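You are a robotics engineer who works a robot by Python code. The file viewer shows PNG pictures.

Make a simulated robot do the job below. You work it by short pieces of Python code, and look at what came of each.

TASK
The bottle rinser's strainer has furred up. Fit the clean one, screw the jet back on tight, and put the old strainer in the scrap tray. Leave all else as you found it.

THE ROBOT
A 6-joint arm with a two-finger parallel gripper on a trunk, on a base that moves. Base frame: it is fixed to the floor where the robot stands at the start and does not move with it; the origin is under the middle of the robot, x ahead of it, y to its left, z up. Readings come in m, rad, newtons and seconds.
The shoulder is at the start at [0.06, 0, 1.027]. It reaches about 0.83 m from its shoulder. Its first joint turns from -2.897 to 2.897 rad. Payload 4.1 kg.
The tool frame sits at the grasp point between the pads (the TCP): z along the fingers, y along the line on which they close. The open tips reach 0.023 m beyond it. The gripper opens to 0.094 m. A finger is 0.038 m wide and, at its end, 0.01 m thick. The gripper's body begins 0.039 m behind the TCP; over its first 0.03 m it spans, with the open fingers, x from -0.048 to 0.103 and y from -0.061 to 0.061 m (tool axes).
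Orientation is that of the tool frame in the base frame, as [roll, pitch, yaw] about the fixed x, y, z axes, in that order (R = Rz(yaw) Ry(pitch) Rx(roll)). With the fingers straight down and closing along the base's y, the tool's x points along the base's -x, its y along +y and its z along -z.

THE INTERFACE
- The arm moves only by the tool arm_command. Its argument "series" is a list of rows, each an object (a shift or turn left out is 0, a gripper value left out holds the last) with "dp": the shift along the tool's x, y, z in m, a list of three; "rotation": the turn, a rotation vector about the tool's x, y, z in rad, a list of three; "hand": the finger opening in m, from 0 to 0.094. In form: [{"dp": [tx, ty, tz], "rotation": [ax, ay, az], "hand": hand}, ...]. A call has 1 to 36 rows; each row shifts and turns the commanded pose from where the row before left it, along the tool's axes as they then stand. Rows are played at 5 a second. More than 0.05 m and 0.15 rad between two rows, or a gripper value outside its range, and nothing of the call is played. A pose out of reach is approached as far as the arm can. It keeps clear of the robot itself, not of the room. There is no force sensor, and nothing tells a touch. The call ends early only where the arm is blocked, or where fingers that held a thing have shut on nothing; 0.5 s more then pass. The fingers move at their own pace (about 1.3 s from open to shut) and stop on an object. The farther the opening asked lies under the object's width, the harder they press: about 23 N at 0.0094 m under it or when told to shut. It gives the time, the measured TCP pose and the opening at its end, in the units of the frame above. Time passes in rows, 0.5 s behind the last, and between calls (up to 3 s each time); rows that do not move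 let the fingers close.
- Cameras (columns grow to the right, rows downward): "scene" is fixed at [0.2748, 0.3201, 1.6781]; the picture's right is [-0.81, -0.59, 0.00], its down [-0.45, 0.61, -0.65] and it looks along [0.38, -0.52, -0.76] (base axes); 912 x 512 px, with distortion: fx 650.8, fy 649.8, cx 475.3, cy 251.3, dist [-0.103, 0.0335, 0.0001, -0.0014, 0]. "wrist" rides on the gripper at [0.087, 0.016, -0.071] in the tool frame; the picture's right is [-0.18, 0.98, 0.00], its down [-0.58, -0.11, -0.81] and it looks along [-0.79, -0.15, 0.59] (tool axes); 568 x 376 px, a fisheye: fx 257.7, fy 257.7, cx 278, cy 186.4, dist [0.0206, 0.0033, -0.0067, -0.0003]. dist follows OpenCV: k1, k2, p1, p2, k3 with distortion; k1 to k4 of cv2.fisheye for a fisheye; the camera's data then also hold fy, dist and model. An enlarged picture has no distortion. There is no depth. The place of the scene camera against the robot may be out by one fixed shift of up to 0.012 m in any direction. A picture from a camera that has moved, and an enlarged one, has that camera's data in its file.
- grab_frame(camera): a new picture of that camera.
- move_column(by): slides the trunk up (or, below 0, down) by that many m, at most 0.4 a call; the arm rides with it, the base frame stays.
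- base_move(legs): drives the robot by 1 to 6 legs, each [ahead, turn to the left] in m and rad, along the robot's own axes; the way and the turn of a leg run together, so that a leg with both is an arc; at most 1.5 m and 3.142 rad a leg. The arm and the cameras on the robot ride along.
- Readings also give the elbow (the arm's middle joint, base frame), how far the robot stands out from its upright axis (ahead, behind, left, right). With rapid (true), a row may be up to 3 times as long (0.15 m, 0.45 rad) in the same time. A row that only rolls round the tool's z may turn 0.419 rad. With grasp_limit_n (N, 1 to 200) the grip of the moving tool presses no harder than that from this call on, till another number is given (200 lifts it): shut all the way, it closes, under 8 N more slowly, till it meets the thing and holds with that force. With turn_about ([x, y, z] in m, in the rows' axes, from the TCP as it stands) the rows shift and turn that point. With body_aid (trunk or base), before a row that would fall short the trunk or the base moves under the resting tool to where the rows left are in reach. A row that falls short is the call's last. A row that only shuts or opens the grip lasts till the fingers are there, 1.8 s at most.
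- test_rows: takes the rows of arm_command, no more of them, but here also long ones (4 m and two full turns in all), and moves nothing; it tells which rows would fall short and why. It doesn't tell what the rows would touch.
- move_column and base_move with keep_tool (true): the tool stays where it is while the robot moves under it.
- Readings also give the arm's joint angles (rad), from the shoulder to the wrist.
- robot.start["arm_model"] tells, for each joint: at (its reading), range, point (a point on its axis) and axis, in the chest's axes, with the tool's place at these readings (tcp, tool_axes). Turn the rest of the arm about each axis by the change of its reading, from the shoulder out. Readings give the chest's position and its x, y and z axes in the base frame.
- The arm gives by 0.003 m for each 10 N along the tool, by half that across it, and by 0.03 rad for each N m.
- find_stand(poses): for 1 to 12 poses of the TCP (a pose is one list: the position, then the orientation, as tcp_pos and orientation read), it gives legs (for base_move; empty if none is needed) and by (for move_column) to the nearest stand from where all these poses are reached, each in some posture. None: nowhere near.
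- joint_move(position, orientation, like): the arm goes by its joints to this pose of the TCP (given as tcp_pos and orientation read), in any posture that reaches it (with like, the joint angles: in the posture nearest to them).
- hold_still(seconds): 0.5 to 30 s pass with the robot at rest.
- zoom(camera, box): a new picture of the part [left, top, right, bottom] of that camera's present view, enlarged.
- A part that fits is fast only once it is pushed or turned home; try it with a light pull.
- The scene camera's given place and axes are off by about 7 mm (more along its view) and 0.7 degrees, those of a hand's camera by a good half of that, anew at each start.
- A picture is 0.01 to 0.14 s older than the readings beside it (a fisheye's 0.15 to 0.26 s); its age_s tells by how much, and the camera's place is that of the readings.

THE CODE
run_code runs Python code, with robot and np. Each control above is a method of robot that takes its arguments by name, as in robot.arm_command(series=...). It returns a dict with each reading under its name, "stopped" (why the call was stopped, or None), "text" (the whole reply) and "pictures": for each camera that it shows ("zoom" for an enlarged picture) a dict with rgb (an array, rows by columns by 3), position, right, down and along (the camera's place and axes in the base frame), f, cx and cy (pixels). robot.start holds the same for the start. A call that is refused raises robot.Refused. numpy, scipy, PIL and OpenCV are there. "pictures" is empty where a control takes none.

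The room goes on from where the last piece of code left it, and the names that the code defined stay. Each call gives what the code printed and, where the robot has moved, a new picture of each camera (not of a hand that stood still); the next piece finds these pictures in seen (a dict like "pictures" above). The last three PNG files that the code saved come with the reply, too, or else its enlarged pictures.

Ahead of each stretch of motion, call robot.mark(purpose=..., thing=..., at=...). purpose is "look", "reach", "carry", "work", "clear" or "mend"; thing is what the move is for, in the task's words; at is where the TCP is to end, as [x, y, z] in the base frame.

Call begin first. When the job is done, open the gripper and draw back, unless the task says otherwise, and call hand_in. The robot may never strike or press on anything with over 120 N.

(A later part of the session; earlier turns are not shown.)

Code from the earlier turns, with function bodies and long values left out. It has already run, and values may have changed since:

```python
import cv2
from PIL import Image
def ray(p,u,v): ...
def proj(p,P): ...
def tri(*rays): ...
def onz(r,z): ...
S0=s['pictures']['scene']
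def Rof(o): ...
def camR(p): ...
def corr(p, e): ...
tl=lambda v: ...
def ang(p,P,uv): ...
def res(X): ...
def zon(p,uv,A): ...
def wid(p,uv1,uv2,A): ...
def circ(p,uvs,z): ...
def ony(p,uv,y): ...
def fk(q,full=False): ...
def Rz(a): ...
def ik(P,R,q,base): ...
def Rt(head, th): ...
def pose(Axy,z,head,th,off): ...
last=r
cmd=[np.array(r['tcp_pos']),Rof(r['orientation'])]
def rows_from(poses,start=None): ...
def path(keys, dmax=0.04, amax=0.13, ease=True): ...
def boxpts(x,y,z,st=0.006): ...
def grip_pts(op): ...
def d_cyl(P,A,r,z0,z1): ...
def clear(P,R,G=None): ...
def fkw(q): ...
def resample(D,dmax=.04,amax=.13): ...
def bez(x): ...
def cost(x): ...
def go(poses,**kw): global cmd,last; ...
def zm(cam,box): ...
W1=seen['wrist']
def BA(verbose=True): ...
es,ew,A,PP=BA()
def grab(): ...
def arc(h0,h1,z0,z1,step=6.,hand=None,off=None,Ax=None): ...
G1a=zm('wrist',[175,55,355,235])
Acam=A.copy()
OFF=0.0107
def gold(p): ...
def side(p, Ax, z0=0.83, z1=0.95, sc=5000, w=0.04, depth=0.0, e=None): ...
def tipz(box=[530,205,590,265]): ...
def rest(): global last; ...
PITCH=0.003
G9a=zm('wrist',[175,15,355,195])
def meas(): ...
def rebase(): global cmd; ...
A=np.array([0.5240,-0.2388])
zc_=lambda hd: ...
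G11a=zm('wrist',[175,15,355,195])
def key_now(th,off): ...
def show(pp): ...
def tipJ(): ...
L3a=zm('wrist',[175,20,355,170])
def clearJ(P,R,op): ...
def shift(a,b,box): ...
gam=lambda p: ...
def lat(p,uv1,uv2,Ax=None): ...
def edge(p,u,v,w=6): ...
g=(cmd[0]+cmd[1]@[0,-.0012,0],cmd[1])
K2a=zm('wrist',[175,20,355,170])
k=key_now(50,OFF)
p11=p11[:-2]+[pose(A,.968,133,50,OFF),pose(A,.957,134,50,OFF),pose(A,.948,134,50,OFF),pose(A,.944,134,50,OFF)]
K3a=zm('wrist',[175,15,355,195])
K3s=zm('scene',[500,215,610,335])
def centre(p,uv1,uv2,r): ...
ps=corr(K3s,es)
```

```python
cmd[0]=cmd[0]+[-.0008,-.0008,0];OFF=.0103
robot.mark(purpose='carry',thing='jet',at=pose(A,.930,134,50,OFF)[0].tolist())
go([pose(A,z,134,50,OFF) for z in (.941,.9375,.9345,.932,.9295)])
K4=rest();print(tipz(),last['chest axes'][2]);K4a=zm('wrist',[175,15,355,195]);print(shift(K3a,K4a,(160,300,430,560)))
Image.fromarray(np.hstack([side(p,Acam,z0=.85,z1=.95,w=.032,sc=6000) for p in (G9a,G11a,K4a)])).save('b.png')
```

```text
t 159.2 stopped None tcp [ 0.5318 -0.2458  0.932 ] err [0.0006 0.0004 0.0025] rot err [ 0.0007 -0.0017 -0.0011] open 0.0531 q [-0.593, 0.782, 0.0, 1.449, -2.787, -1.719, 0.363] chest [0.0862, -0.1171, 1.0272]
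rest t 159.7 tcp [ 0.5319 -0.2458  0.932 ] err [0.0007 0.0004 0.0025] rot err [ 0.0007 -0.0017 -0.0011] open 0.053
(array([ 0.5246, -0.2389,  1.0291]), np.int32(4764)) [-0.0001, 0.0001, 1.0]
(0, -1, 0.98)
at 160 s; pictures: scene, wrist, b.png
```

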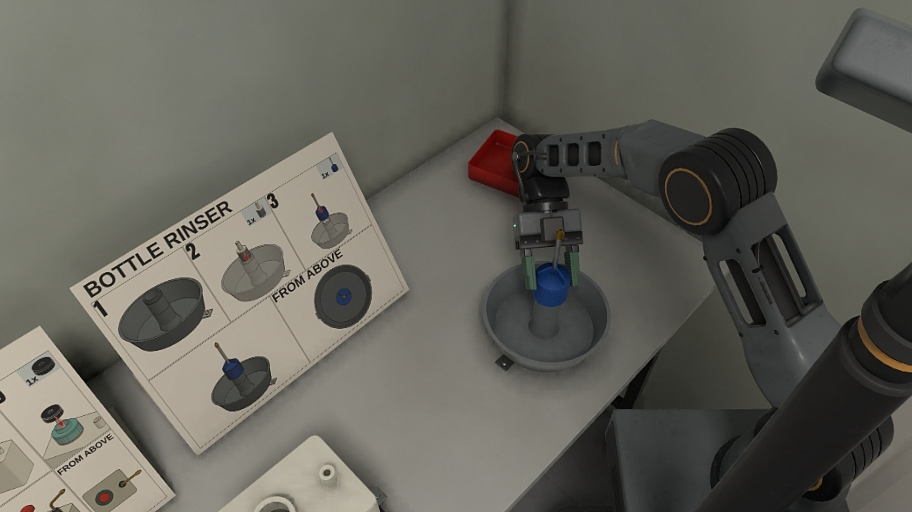

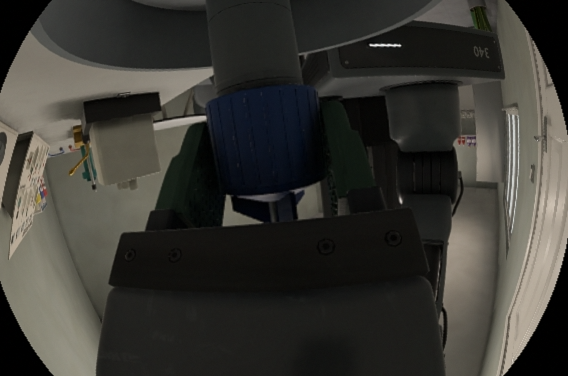

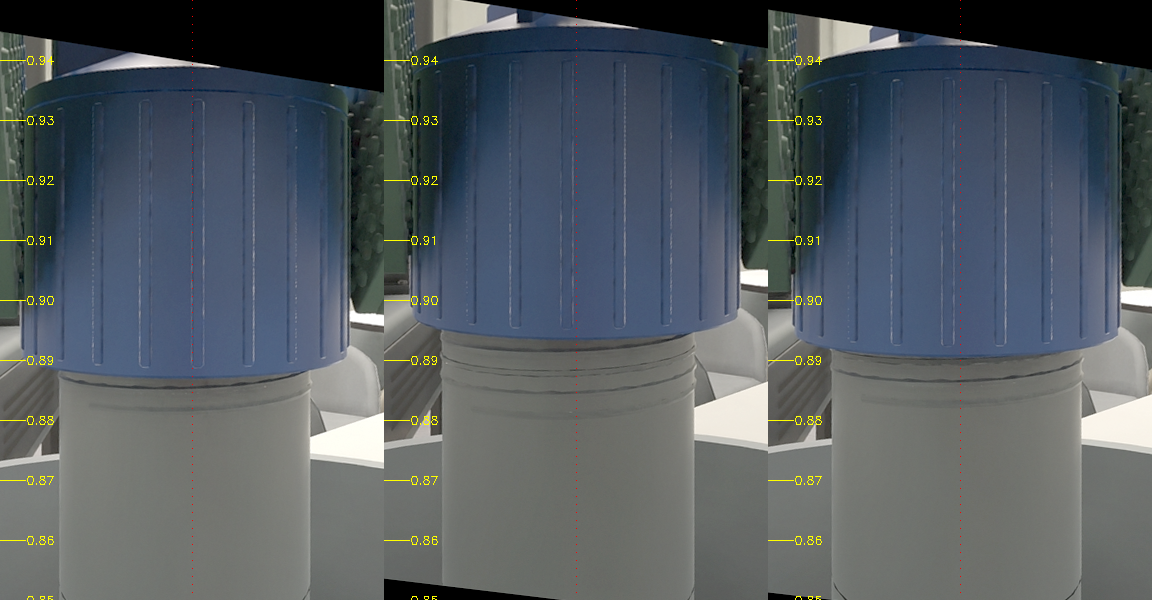

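```python
zs=.9295
zc_=lambda hd:zs-PITCH*(134-hd)/360
HE=-152
robot.mark(purpose='work',thing='jet',at=pose(A,zc_(HE),HE,50,OFF)[0].tolist())
pa=arc(134,-45,zc_(134),zc_(-45),step=5.5);pb=arc(-45,HE,zc_(-45),zc_(HE)+.001,step=5.5)
print(robot.test_rows(series=rows_from((pa+pb)[1::2]+[pb[-1]]))['text'])
go(pa);rest();tz=tipz();ex=1.0291-PITCH*179/360;print(tz,ex,last['chest axes'][2])
K5a=zm('wrist',[175,15,355,195]);print(shift(K4a,K5a,(160,300,430,560)))
```

```text
every row is in reach
t 166.9 stopped None tcp [ 0.5158 -0.23    0.9295] err [-0.0009  0.0015  0.0015] rot err [-0.0048 -0.0042 -0.0036] open 0.053 q [-1.042, 0.232, 0.0, 2.414, 1.375, -0.658, -0.653] chest [0.0861, -0.117, 1.0272]
rest t 167.4 tcp [ 0.5158 -0.23    0.9295] err [-0.0009  0.0015  0.0015] rot err [-0.0048 -0.0042 -0.0036] open 0.053
(array([ 0.5246, -0.2389,  1.0276]), np.int32(4770)) 1.0276083333333332 [-0.0003, 0.0003, 1.0]
(0, 1, 0.92)
at 167 s; pictures: scene, wrist, 263_zoom.png, 264_zoom.png
```

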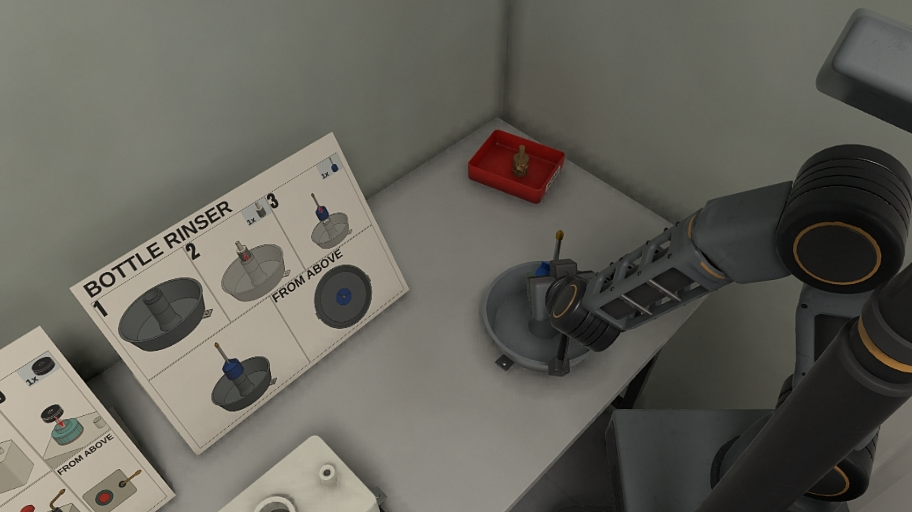

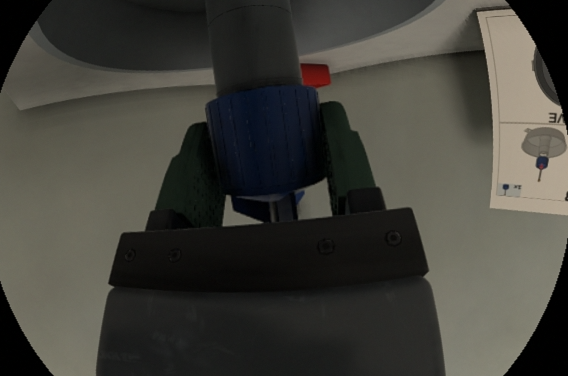

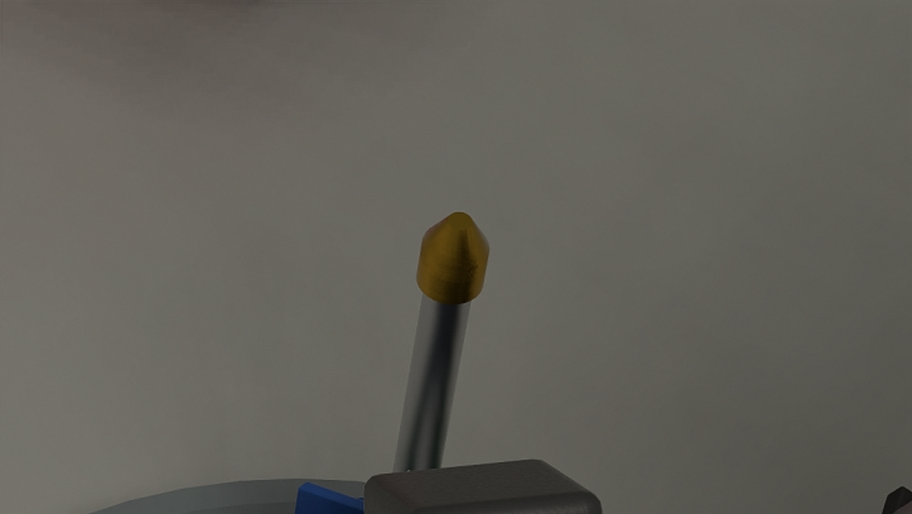

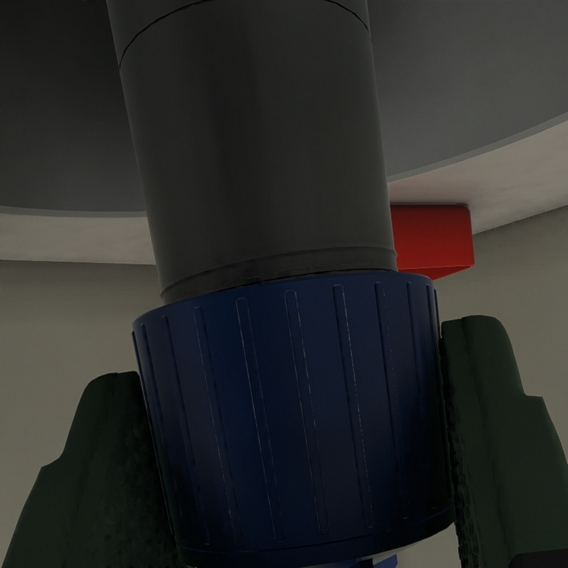

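```python
robot.mark(purpose='work',thing='jet',at=pb[-1][0].tolist())
assert go(pb)
def regrip(zg):
    robot.mark(purpose='reach',thing='jet',at=pose(A,zg,134,50,OFF)[0].tolist())
    assert go([(*cmd,0.072)]);rest();rebase()
    assert go(arc(HE,134,cmd[0][2],zg,step=8.2))
    rest();tz=tipz();print('tip',tz)
    a=zm('wrist',[175,55,355,235])
    return tz,a
def stroke(zg,h1):
    robot.mark(purpose='work',thing='jet',at=pose(A,zg-PITCH*(134-h1)/360,h1,50,OFF)[0].tolist())
    assert go([(*cmd,0.0)])
    a=zm('wrist',[175,55,355,235])
    ok=go(arc(134,h1,zg,zg-PITCH*(134-h1)/360,step=5.8))
    rest();b=zm('wrist',[175,55,355,235]);print(last['chest axes'][2])
    return a,b
zg=1.0291-PITCH*286/360-.103
tz,a0=regrip(zg)
Image.fromarray(np.hstack([gam(G1a),gam(a0)])).save('c.png')
```

```text
t 171.8 stopped None tcp [ 0.5338 -0.2331  0.9284] err [0.0007 0.0009 0.0003] rot err [ 0.0012 -0.0001  0.0021] open 0.053 q [-0.929, 0.777, 0.0, 1.464, 2.765, -1.698, -0.387] chest [0.0862, -0.1172, 1.0272]
t 172.5 stopped None tcp [ 0.5334 -0.233   0.9268] err [ 0.0003  0.001  -0.0013] rot err [ 0.0017 -0.001  -0.0029] open 0.0723 q [-0.927, 0.78, 0.0, 1.463, 2.77, -1.7, -0.382] chest [0.0864, -0.1171, 1.0271]
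rest t 173.0 tcp [ 0.5335 -0.2331  0.927 ] err [ 0.0004  0.0009 -0.0011] rot err [ 0.0012 -0.0001 -0.0059] open 0.0723
rebase by [ 0.0007  0.0012 -0.0006]
t 180.6 stopped None tcp [ 0.5304 -0.2469  0.9253] err [-0.0008 -0.0007  0.0016] rot err [-0.001  -0.0042 -0.0029] open 0.0723 q [-0.592, 0.787, 0.0, 1.454, -2.791, -1.705, 0.358] chest [0.0864, -0.1171, 1.0272]
rest t 181.1 tcp [ 0.5303 -0.2468  0.9253] err [-0.0009 -0.0006  0.0016] rot err [-0.001  -0.0042 -0.0039] open 0.0723
tip (array([ 0.5246, -0.2389,  1.0266]), np.int32(4738))
at 181 s; pictures: scene, wrist, c.png
```

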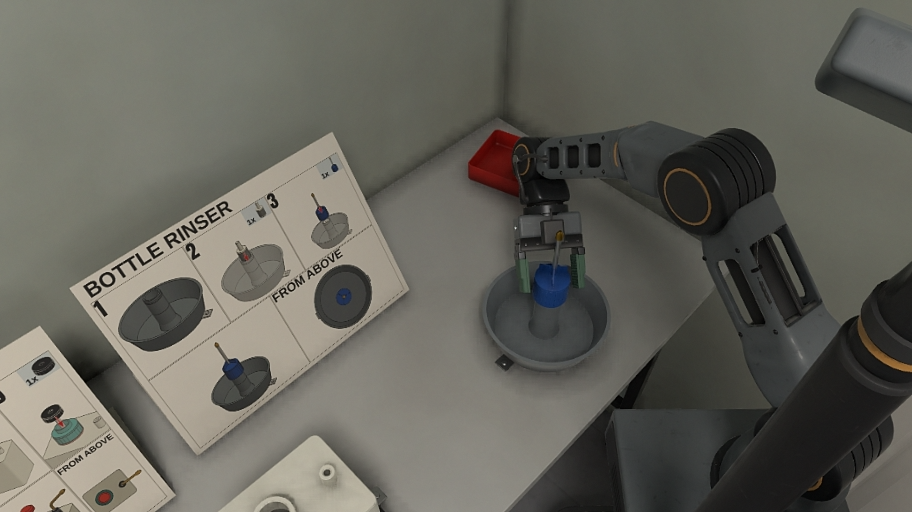

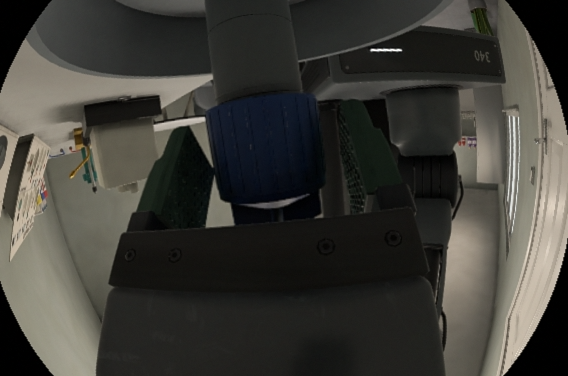

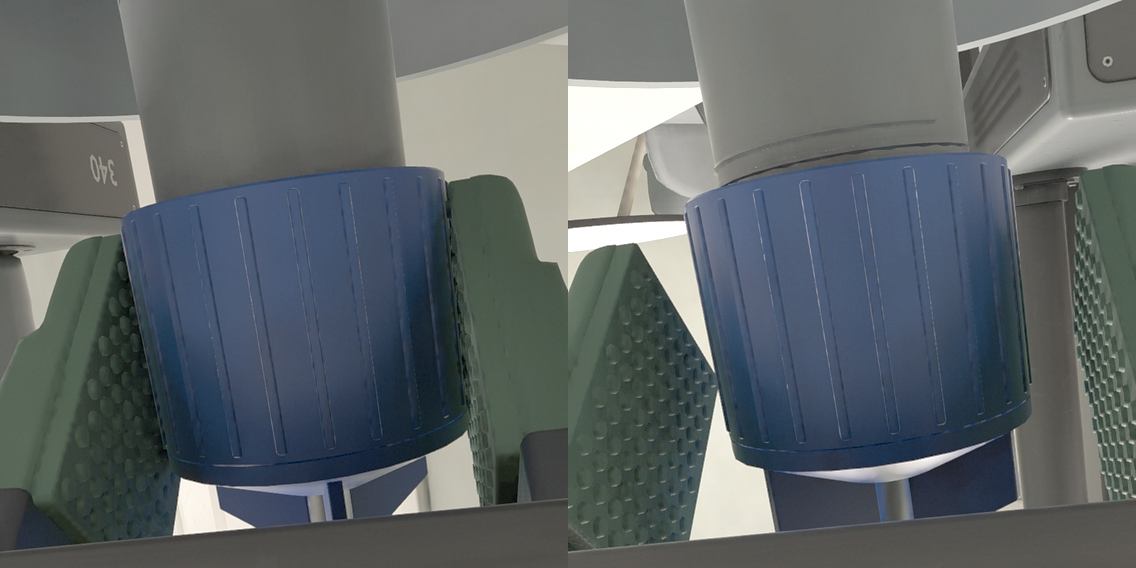

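```python
a,b=stroke(zg,HE);print('slip',shift(a,b,(160,200,430,520)))
zg=1.0291-PITCH*572/360-.104
tz,a0=regrip(zg)
assert abs(tz[0][2]-(1.0291-PITCH*572/360))<.0005
a,b=stroke(zg,HE);print('slip',shift(a,b,(160,200,430,520)))
zg=1.0291-PITCH*858/360-.1045
tz,a0=regrip(zg)
Image.fromarray(np.hstack([gam(G1a),gam(a0)])).save('c.png')
```

```text
t 182.8 stopped None tcp [ 0.5314 -0.2478  0.9255] err [ 0.0002 -0.0016  0.0018] rot err [-0.001  -0.0042 -0.0039] open 0.0527 q [-0.593, 0.789, 0.0, 1.454, -2.787, -1.703, 0.36] chest [0.0863, -0.1171, 1.0272]
t 190.4 stopped None tcp [ 0.5196 -0.2278  0.9248] err [-0.0007  0.0014  0.0028] rot err [ 0.0061  0.0055 -0.0068] open 0.0527 q [-1.115, 0.368, 0.0, 2.213, 1.869, -0.901, -0.733] chest [0.0861, -0.117, 1.0272]
t 193.6 stopped None tcp [ 0.5328 -0.2339  0.9227] err [-0.0003  0.0001  0.0014] rot err [ 0.0023 -0.0007  0.0003] open 0.0527 q [-0.925, 0.785, 0.0, 1.466, 2.77, -1.686, -0.384] chest [0.0864, -0.1168, 1.0272]
rest t 194.1 tcp [ 0.5328 -0.2339  0.9227] err [-0.0003  0.0001  0.0014] rot err [ 0.0017 -0.001  -0.0009] open 0.0527
[0.0002, 0.0004, 1.0]
slip (0, 0, 0.89)
t 194.9 stopped None tcp [ 0.5328 -0.2358  0.9225] err [-0.0003 -0.0018  0.0012] rot err [ 0.0023 -0.0007 -0.0017] open 0.072 q [-0.922, 0.787, 0.0, 1.466, 2.766, -1.684, -0.386] chest [0.0864, -0.1172, 1.0272]
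rest t 195.4 tcp [ 0.5328 -0.2356  0.9225] err [-0.0003 -0.0016  0.0012] rot err [ 0.0023 -0.0007 -0.0017] open 0.072
rebase by [ 0.     -0.0015  0.0013]
t 202.9 stopped None tcp [ 0.5311 -0.2462  0.9217] err [-0.0001  0.      0.0014] rot err [ 0.0045 -0.0042 -0.0085] open 0.072 q [-0.592, 0.798, 0.0, 1.456, -2.782, -1.695, 0.356] chest [0.0865, -0.117, 1.0272]
rest t 203.4 tcp [ 0.5308 -0.2462  0.9215] err [-0.0004  0.      0.0012] rot err [ 0.0054 -0.0051 -0.014 ] open 0.072
tip (array([ 0.5246, -0.2389,  1.0242]), np.int32(4729))
t 204.7 stopped None tcp [ 0.5307 -0.2463  0.9214] err [-0.0005 -0.0001  0.0011] rot err [ 0.0045 -0.0042 -0.0075] open 0.0534 q [-0.592, 0.799, 0.0, 1.454, -2.786, -1.696, 0.354] chest [0.0863, -0.1172, 1.0272]
t 212.3 stopped None tcp [ 0.5188 -0.2276  0.9183] err [-0.0015  0.0016 -0.0003] rot err [-0.0007  0.0036 -0.0086] open 0.0534 q [-1.117, 0.386, 0.0, 2.211, 1.857, -0.902, -0.71] chest [0.0862, -0.1169, 1.0272]
t 215.5 stopped None tcp [ 0.5331 -0.2329  0.9175] err [ 0.      0.0011 -0.0005] rot err [ 0.0054 -0.0024  0.    ] open 0.0534 q [-0.925, 0.794, 0.0, 1.468, 2.77, -1.676, -0.38] chest [0.0865, -0.117, 1.0272]
rest t 216.0 tcp [ 0.5331 -0.2329  0.9174] err [ 0.      0.0011 -0.0006] rot err [ 0.0054 -0.0024 -0.002 ] open 0.0534
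[0.0003, 0.0003, 1.0]
slip (0, 0, 0.92)
t 217.0 stopped None tcp [ 0.5336 -0.2341  0.9179] err [ 0.0005 -0.0001 -0.    ] rot err [ 0.0053 -0.0036 -0.0022] open 0.0723 q [-0.925, 0.794, 0.0, 1.471, 2.77, -1.674, -0.379] chest [0.0864, -0.1171, 1.0272]
rest t 217.5 tcp [ 0.5337 -0.2339  0.918 ] err [0.0006 0.0001 0.    ] rot err [ 0.0053 -0.0036 -0.0022] open 0.0723
rebase by [ 0.0003  0.0003 -0.0002]
t 225.2 stopped None tcp [ 0.53   -0.2472  0.9175] err [-0.0012 -0.001   0.0001] rot err [ 0.0058 -0.0012 -0.011 ] open 0.0723 q [-0.59, 0.805, 0.0, 1.454, -2.782, -1.693, 0.356] chest [0.0863, -0.1172, 1.0272]
rest t 225.7 tcp [ 0.53   -0.247   0.9173] err [-0.0012 -0.0008 -0.0001] rot err [ 0.0058 -0.0012 -0.014 ] open 0.0723
tip (array([ 0.5247, -0.2389,  1.0218]), np.int32(4697))
at 226 s; pictures: scene, wrist, c.png
```

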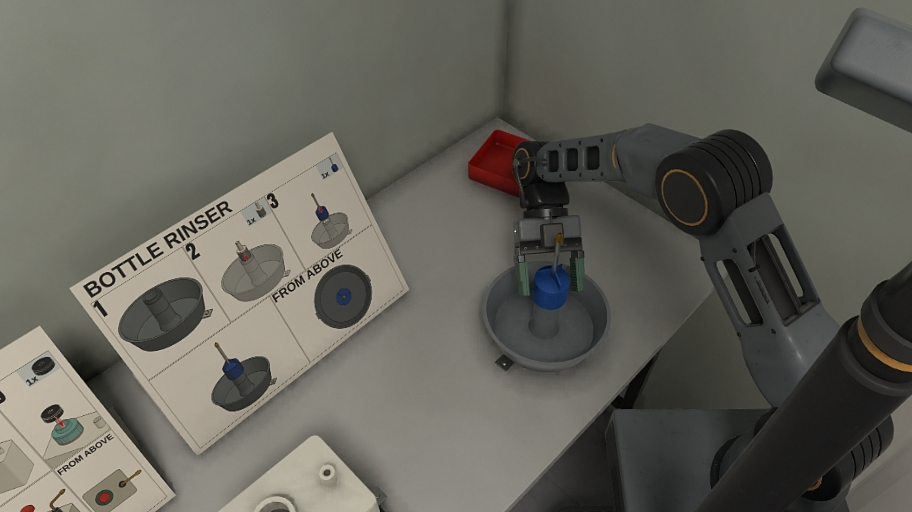

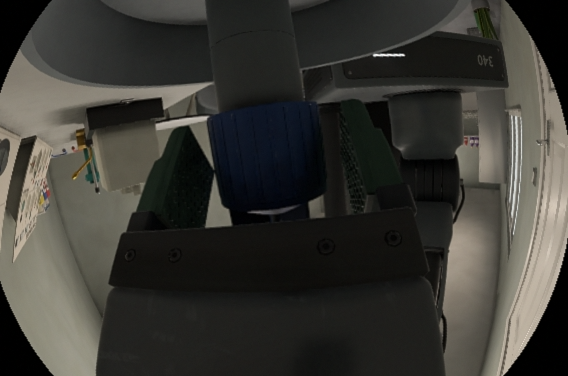

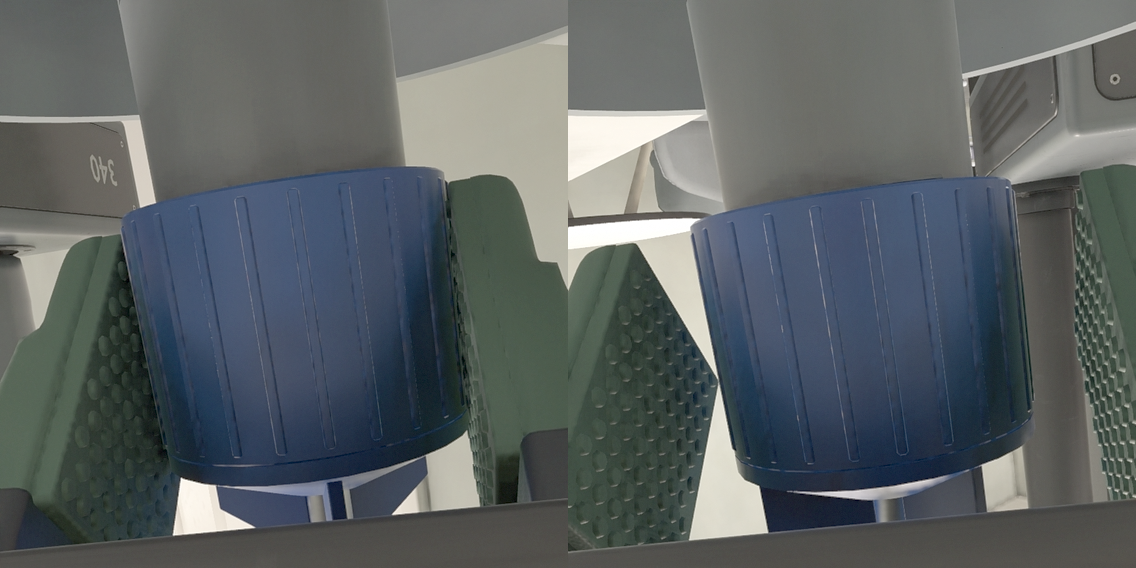

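```python
a,b=stroke(zg,-70);print('slip',shift(a,b,(200,230,380,430)),tipz())
hd=-70;frames=[b]
robot.mark(purpose='work',thing='jet',at=pose(A,zg-.002,-110,50,OFF)[0].tolist())
while hd>HE+1:
    h1=max(HE,hd-12);z=lambda h:zg-min(PITCH*(134-h)/360,.0019)
    ok=go(arc(hd,h1,z(hd),z(h1),step=4));hd=h1;rest()
    c=zm('wrist',[175,55,355,235]);frames.append(c);sl=shift(b,c,(200,230,380,430));sf=shift(b,c,(185,485,430,522))
    print(hd,'ribs',sl,'fins',sf,last['chest axes'][2])
    if not ok or abs(sl[0])>4 or abs(sf[0])>4: break
Image.fromarray(np.hstack([gam(frames[0]),gam(frames[-1])])).save('c.png')
```

```text
t 226.9 stopped None tcp [ 0.5305 -0.2467  0.9173] err [-0.0007 -0.0005 -0.0001] rot err [ 0.0053 -0.0007 -0.0062] open 0.0525 q [-0.59, 0.806, 0.0, 1.452, -2.786, -1.695, 0.354] chest [0.0865, -0.117, 1.0272]
t 234.5 stopped None tcp [ 0.5176 -0.2283  0.915 ] err [-0.0024  0.001  -0.0008] rot err [ 0.0064  0.0045 -0.0073] open 0.0524 q [-1.114, 0.38, 0.0, 2.231, 1.82, -0.876, -0.703] chest [0.086, -0.1167, 1.0272]
t 234.9 stopped None tcp [ 0.5181 -0.2281  0.915 ] err [-0.0024  0.001  -0.0007] rot err [0.0031 0.0022 0.0029] open 0.0524 q [-1.117, 0.394, 0.0, 2.21, 1.859, -0.901, -0.705] chest [0.0861, -0.1167, 1.0272]
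rest t 235.4 tcp [ 0.5181 -0.2281  0.915 ] err [-0.0024  0.001  -0.0007] rot err [0.0031 0.0022 0.0029] open 0.0524
[-0.0003, 0.0005, 1.0]
slip (4, 23, 0.77) (array([ 0.5246, -0.2389,  1.0202]), np.int32(4699))
t 236.5 stopped None tcp [ 0.5216 -0.2266  0.9166] err [-0.001  0.002  0.001] rot err [0.0042 0.0036 0.0031] open 0.0524 q [-1.122, 0.459, 0.0, 2.096, 2.04, -1.025, -0.707] chest [0.086, -0.1167, 1.0272]
rest t 237.0 tcp [ 0.5216 -0.2266  0.9166] err [-0.001  0.002  0.001] rot err [0.0032 0.0034 0.0021] open 0.0524
-82 ribs (0, 1, 0.93) fins (0, 0, 0.99) [-0.0003, 0.0005, 1.0]
t 238.2 stopped None tcp [ 0.5246 -0.2276  0.9164] err [-0.0001  0.0009  0.0009] rot err [0.0058 0.002  0.0143] open 0.0527 q [-1.108, 0.52, 0.0, 1.984, 2.187, -1.14, -0.695] chest [0.0858, -0.1172, 1.0272]
rest t 238.7 tcp [ 0.5246 -0.2276  0.9164] err [-0.0001  0.0009  0.0009] rot err [0.0068 0.0019 0.0133] open 0.0531
-94 ribs (-10, 42, 0.87) fins (-2, 4, 0.86) [-0.0005, 0.0001, 1.0]
at 239 s; pictures: scene, wrist, c.png
```

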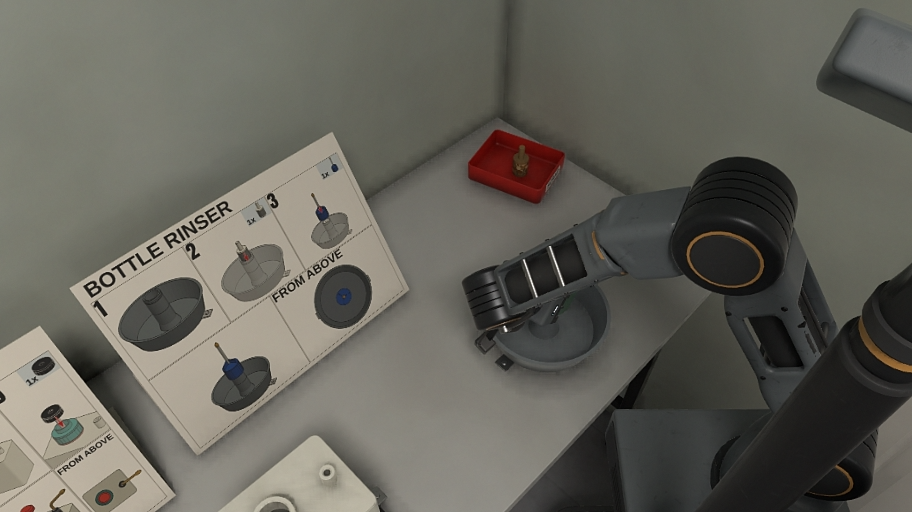

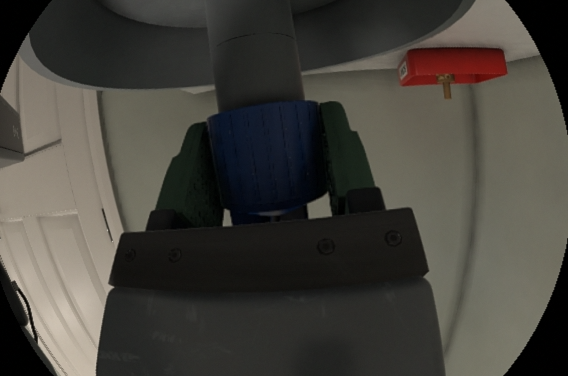

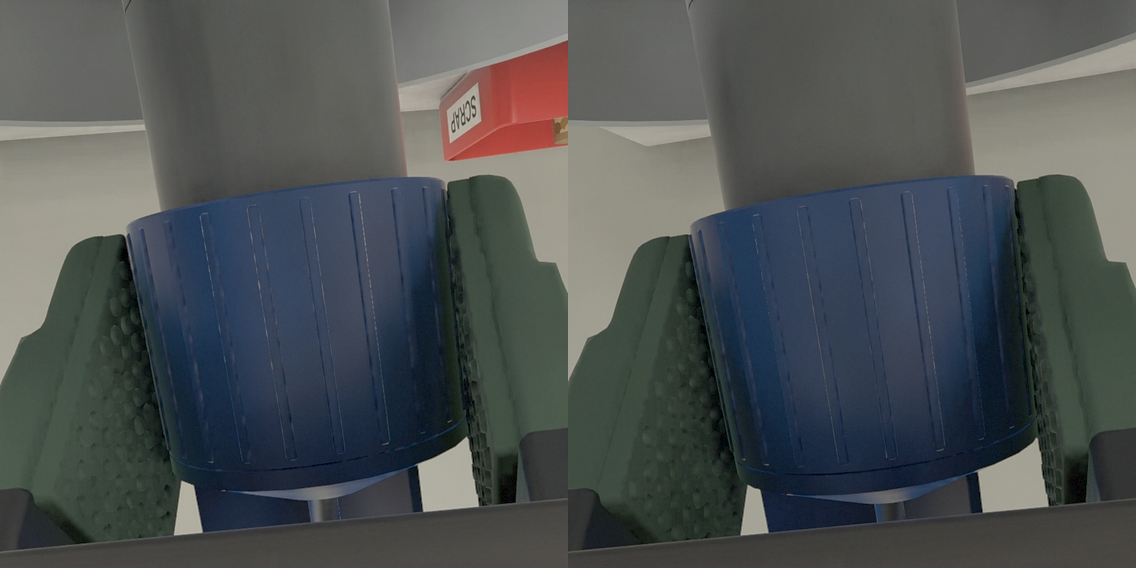

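```python
def ribs(p):
    # unwrap the knurl into world azimuth, with the axis taken from the post's outline
    c=centre(p,edge(p,150,150,8),edge(p,402,125,8),.021);pc=corr(p,ew);d=pc['position'][:2]-c;a0=np.degrees(np.arctan2(d[1],d[0]))
    az=np.arange(55,125,.1);Z,AZ=np.meshgrid(np.arange(.93,.88,-.0003),np.radians(az),indexing='ij')
    P=np.stack([c[0]+.0268*np.cos(AZ),c[1]+.0268*np.sin(AZ),Z],-1);uv=proj(pc,P.reshape(-1,3)).reshape(*Z.shape,2).astype(np.float32)
    return cv2.remap(gam(p),uv[...,0],uv[...,1],cv2.INTER_CUBIC)
robot.mark(purpose='work',thing='jet',at=pose(A,zg-.0019,-104,50,OFF)[0].tolist())
go(arc(-94,-104,zg-.0019,zg-.0019,step=3));rest();c=zm('wrist',[175,55,355,235]);frames.append(c);print(last['chest axes'][2])
Image.fromarray(np.vstack([ribs(p) for p in frames])).save('a.png')
Image.fromarray(np.hstack([gam(frames[-2]),gam(frames[-1])])).save('c.png')
```

```text
t 239.9 stopped None tcp [ 0.526  -0.2282  0.9157] err [-0.0005  0.0006  0.0002] rot err [ 0.0054 -0.0017  0.013 ] open 0.0536 q [-1.089, 0.574, 0.0, 1.887, 2.3, -1.243, -0.663] chest [0.0859, -0.1173, 1.0272]
rest t 240.4 tcp [ 0.526  -0.2282  0.9157] err [-0.0005  0.0006  0.0002] rot err [ 0.0054 -0.0017  0.012 ] open 0.0534
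[-0.0004, 0.0, 1.0]
at 240 s; pictures: scene, wrist, a.png, c.png
```

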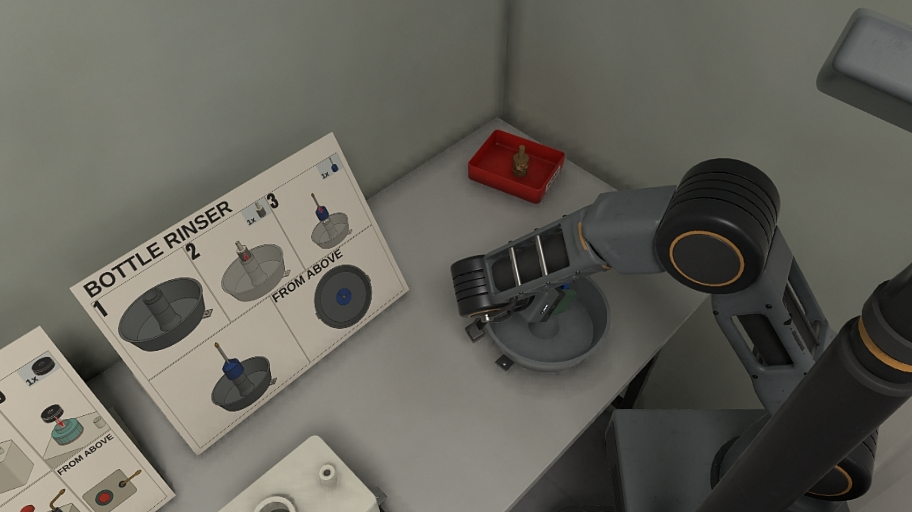

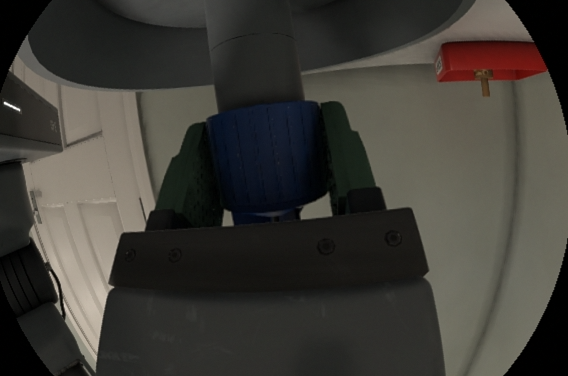

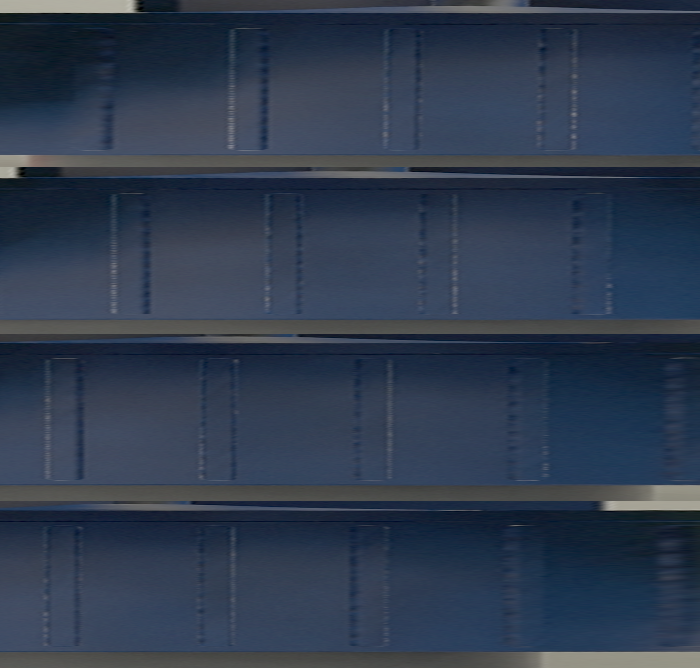

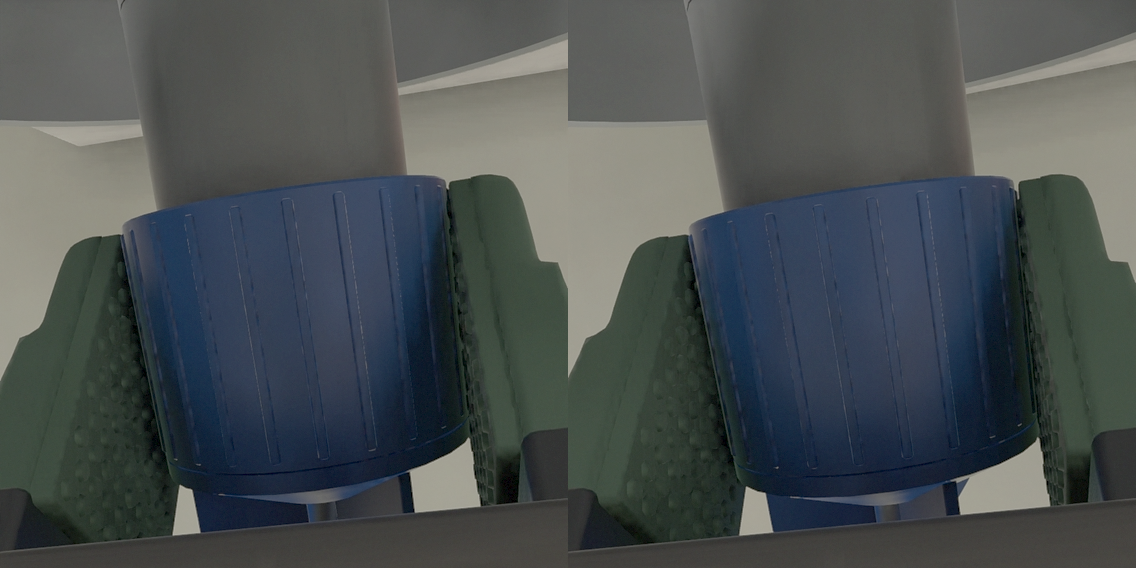

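```python
p12=path([key_now(50,OFF),[*A,.935,-103,50,.055],[*A,.975,-98,50,.125]],dmax=.03)
print(np.min([clear(P,R) for P,R in p12],0),onz(ray(corr(S0,es),316,436),.95))
t=robot.test_rows(series=rows_from(p12))['text'];print(t);assert 'every row' in t
robot.mark(purpose='clear',thing='jet',at=p12[-1][0].tolist())
go([(*cmd,.075)]+[(P,R,.094) for P,R in p12]);rest()
F1=grab();Fa=zm('wrist',[215,15,345,215]);Fs=zm('scene',[420,115,660,300]);print(tipz())
Image.fromarray(np.hstack([side(p,Acam,z0=.84,z1=.97,w=.045,sc=4500) for p in (W1,F1)])).save('a.png');Image.fromarray(Fs['rgb']).save('b.png');Image.fromarray(gam(Fa)[::-1,::-1]).save('c.png')
```

```text
[0.0283 0.02   0.036  0.073 ] [0.6169 0.1598 0.95  ]
every row is in reach
t 242.6 stopped None tcp [ 0.5414 -0.1147  0.9756] err [0.     0.0003 0.0006] rot err [ 0.0036 -0.0074 -0.0051] open 0.0943 q [-1.332, 0.541, 0.0, 1.714, 2.421, -1.463, -0.726] chest [0.0863, -0.117, 1.0272]
rest t 243.1 tcp [ 0.5417 -0.116   0.9761] err [ 0.0003 -0.001   0.0011] rot err [ 0.0036 -0.0074 -0.0071] open 0.0943
(array([ 0.5099, -0.2452,  0.9811]), np.int32(2658))
at 243 s; pictures: scene, wrist, a.png, b.png, c.png
```

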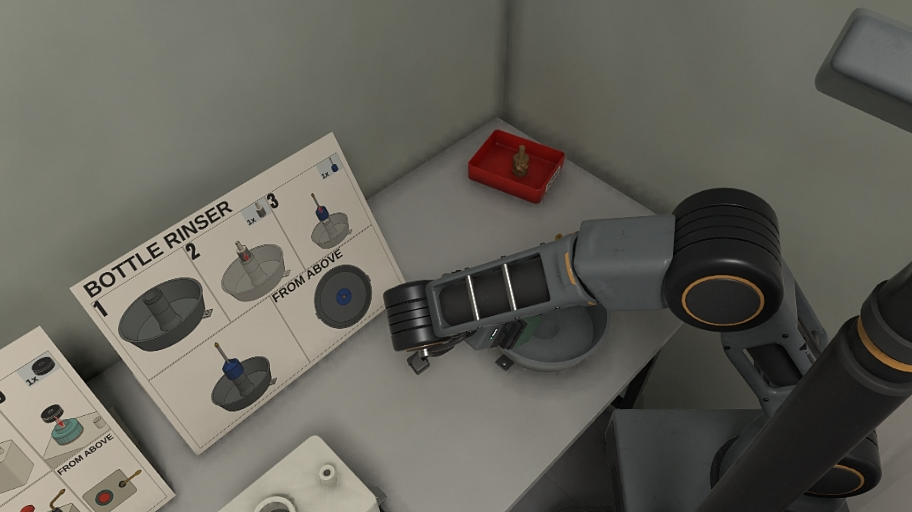

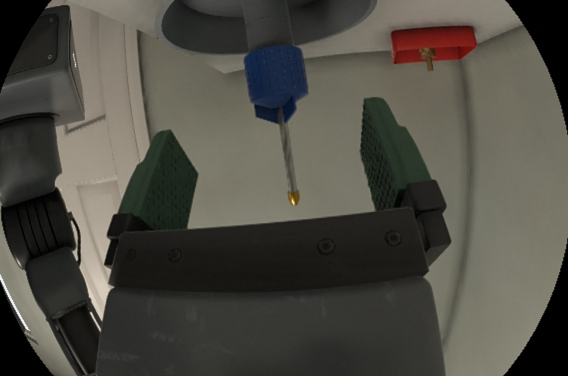

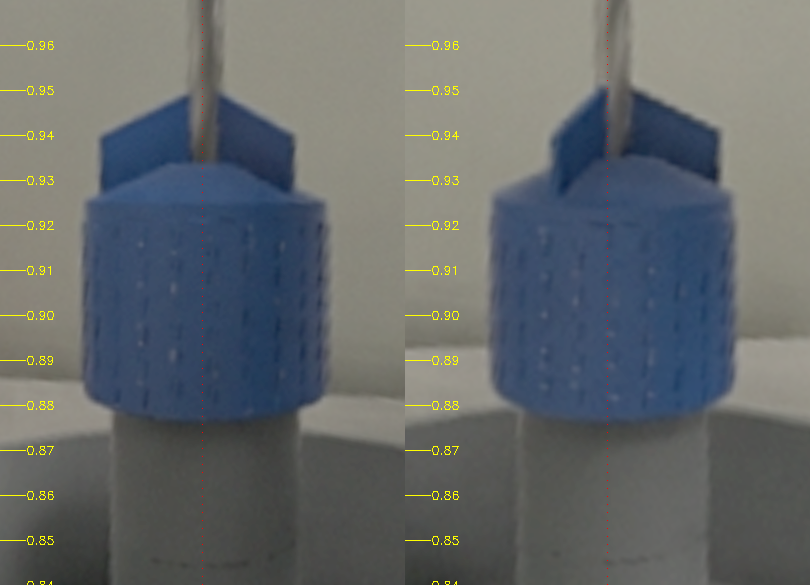

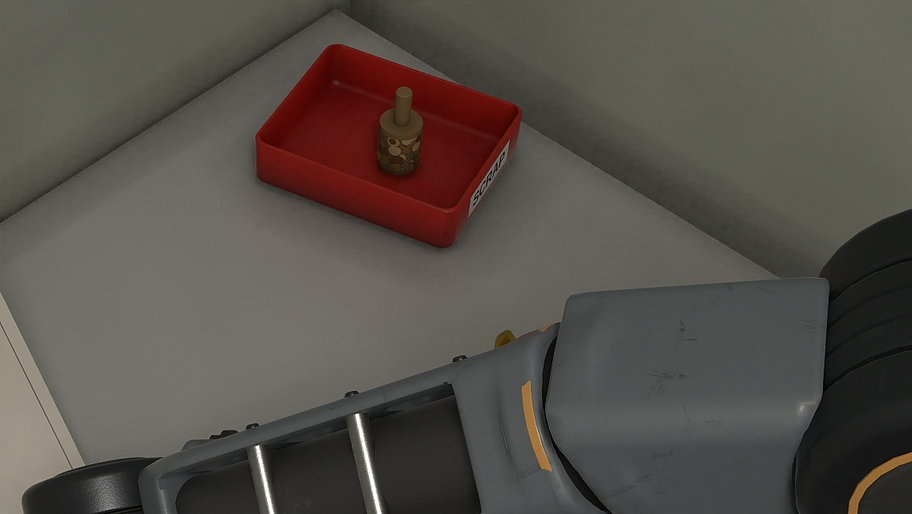

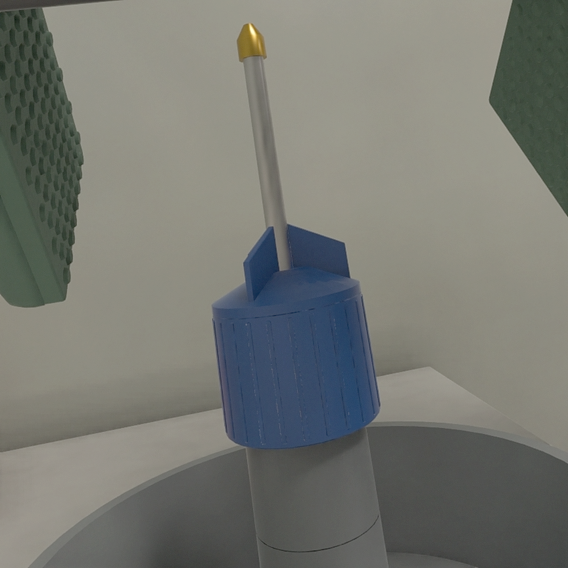

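Request:
hand_in()

```text
Handed in.
```

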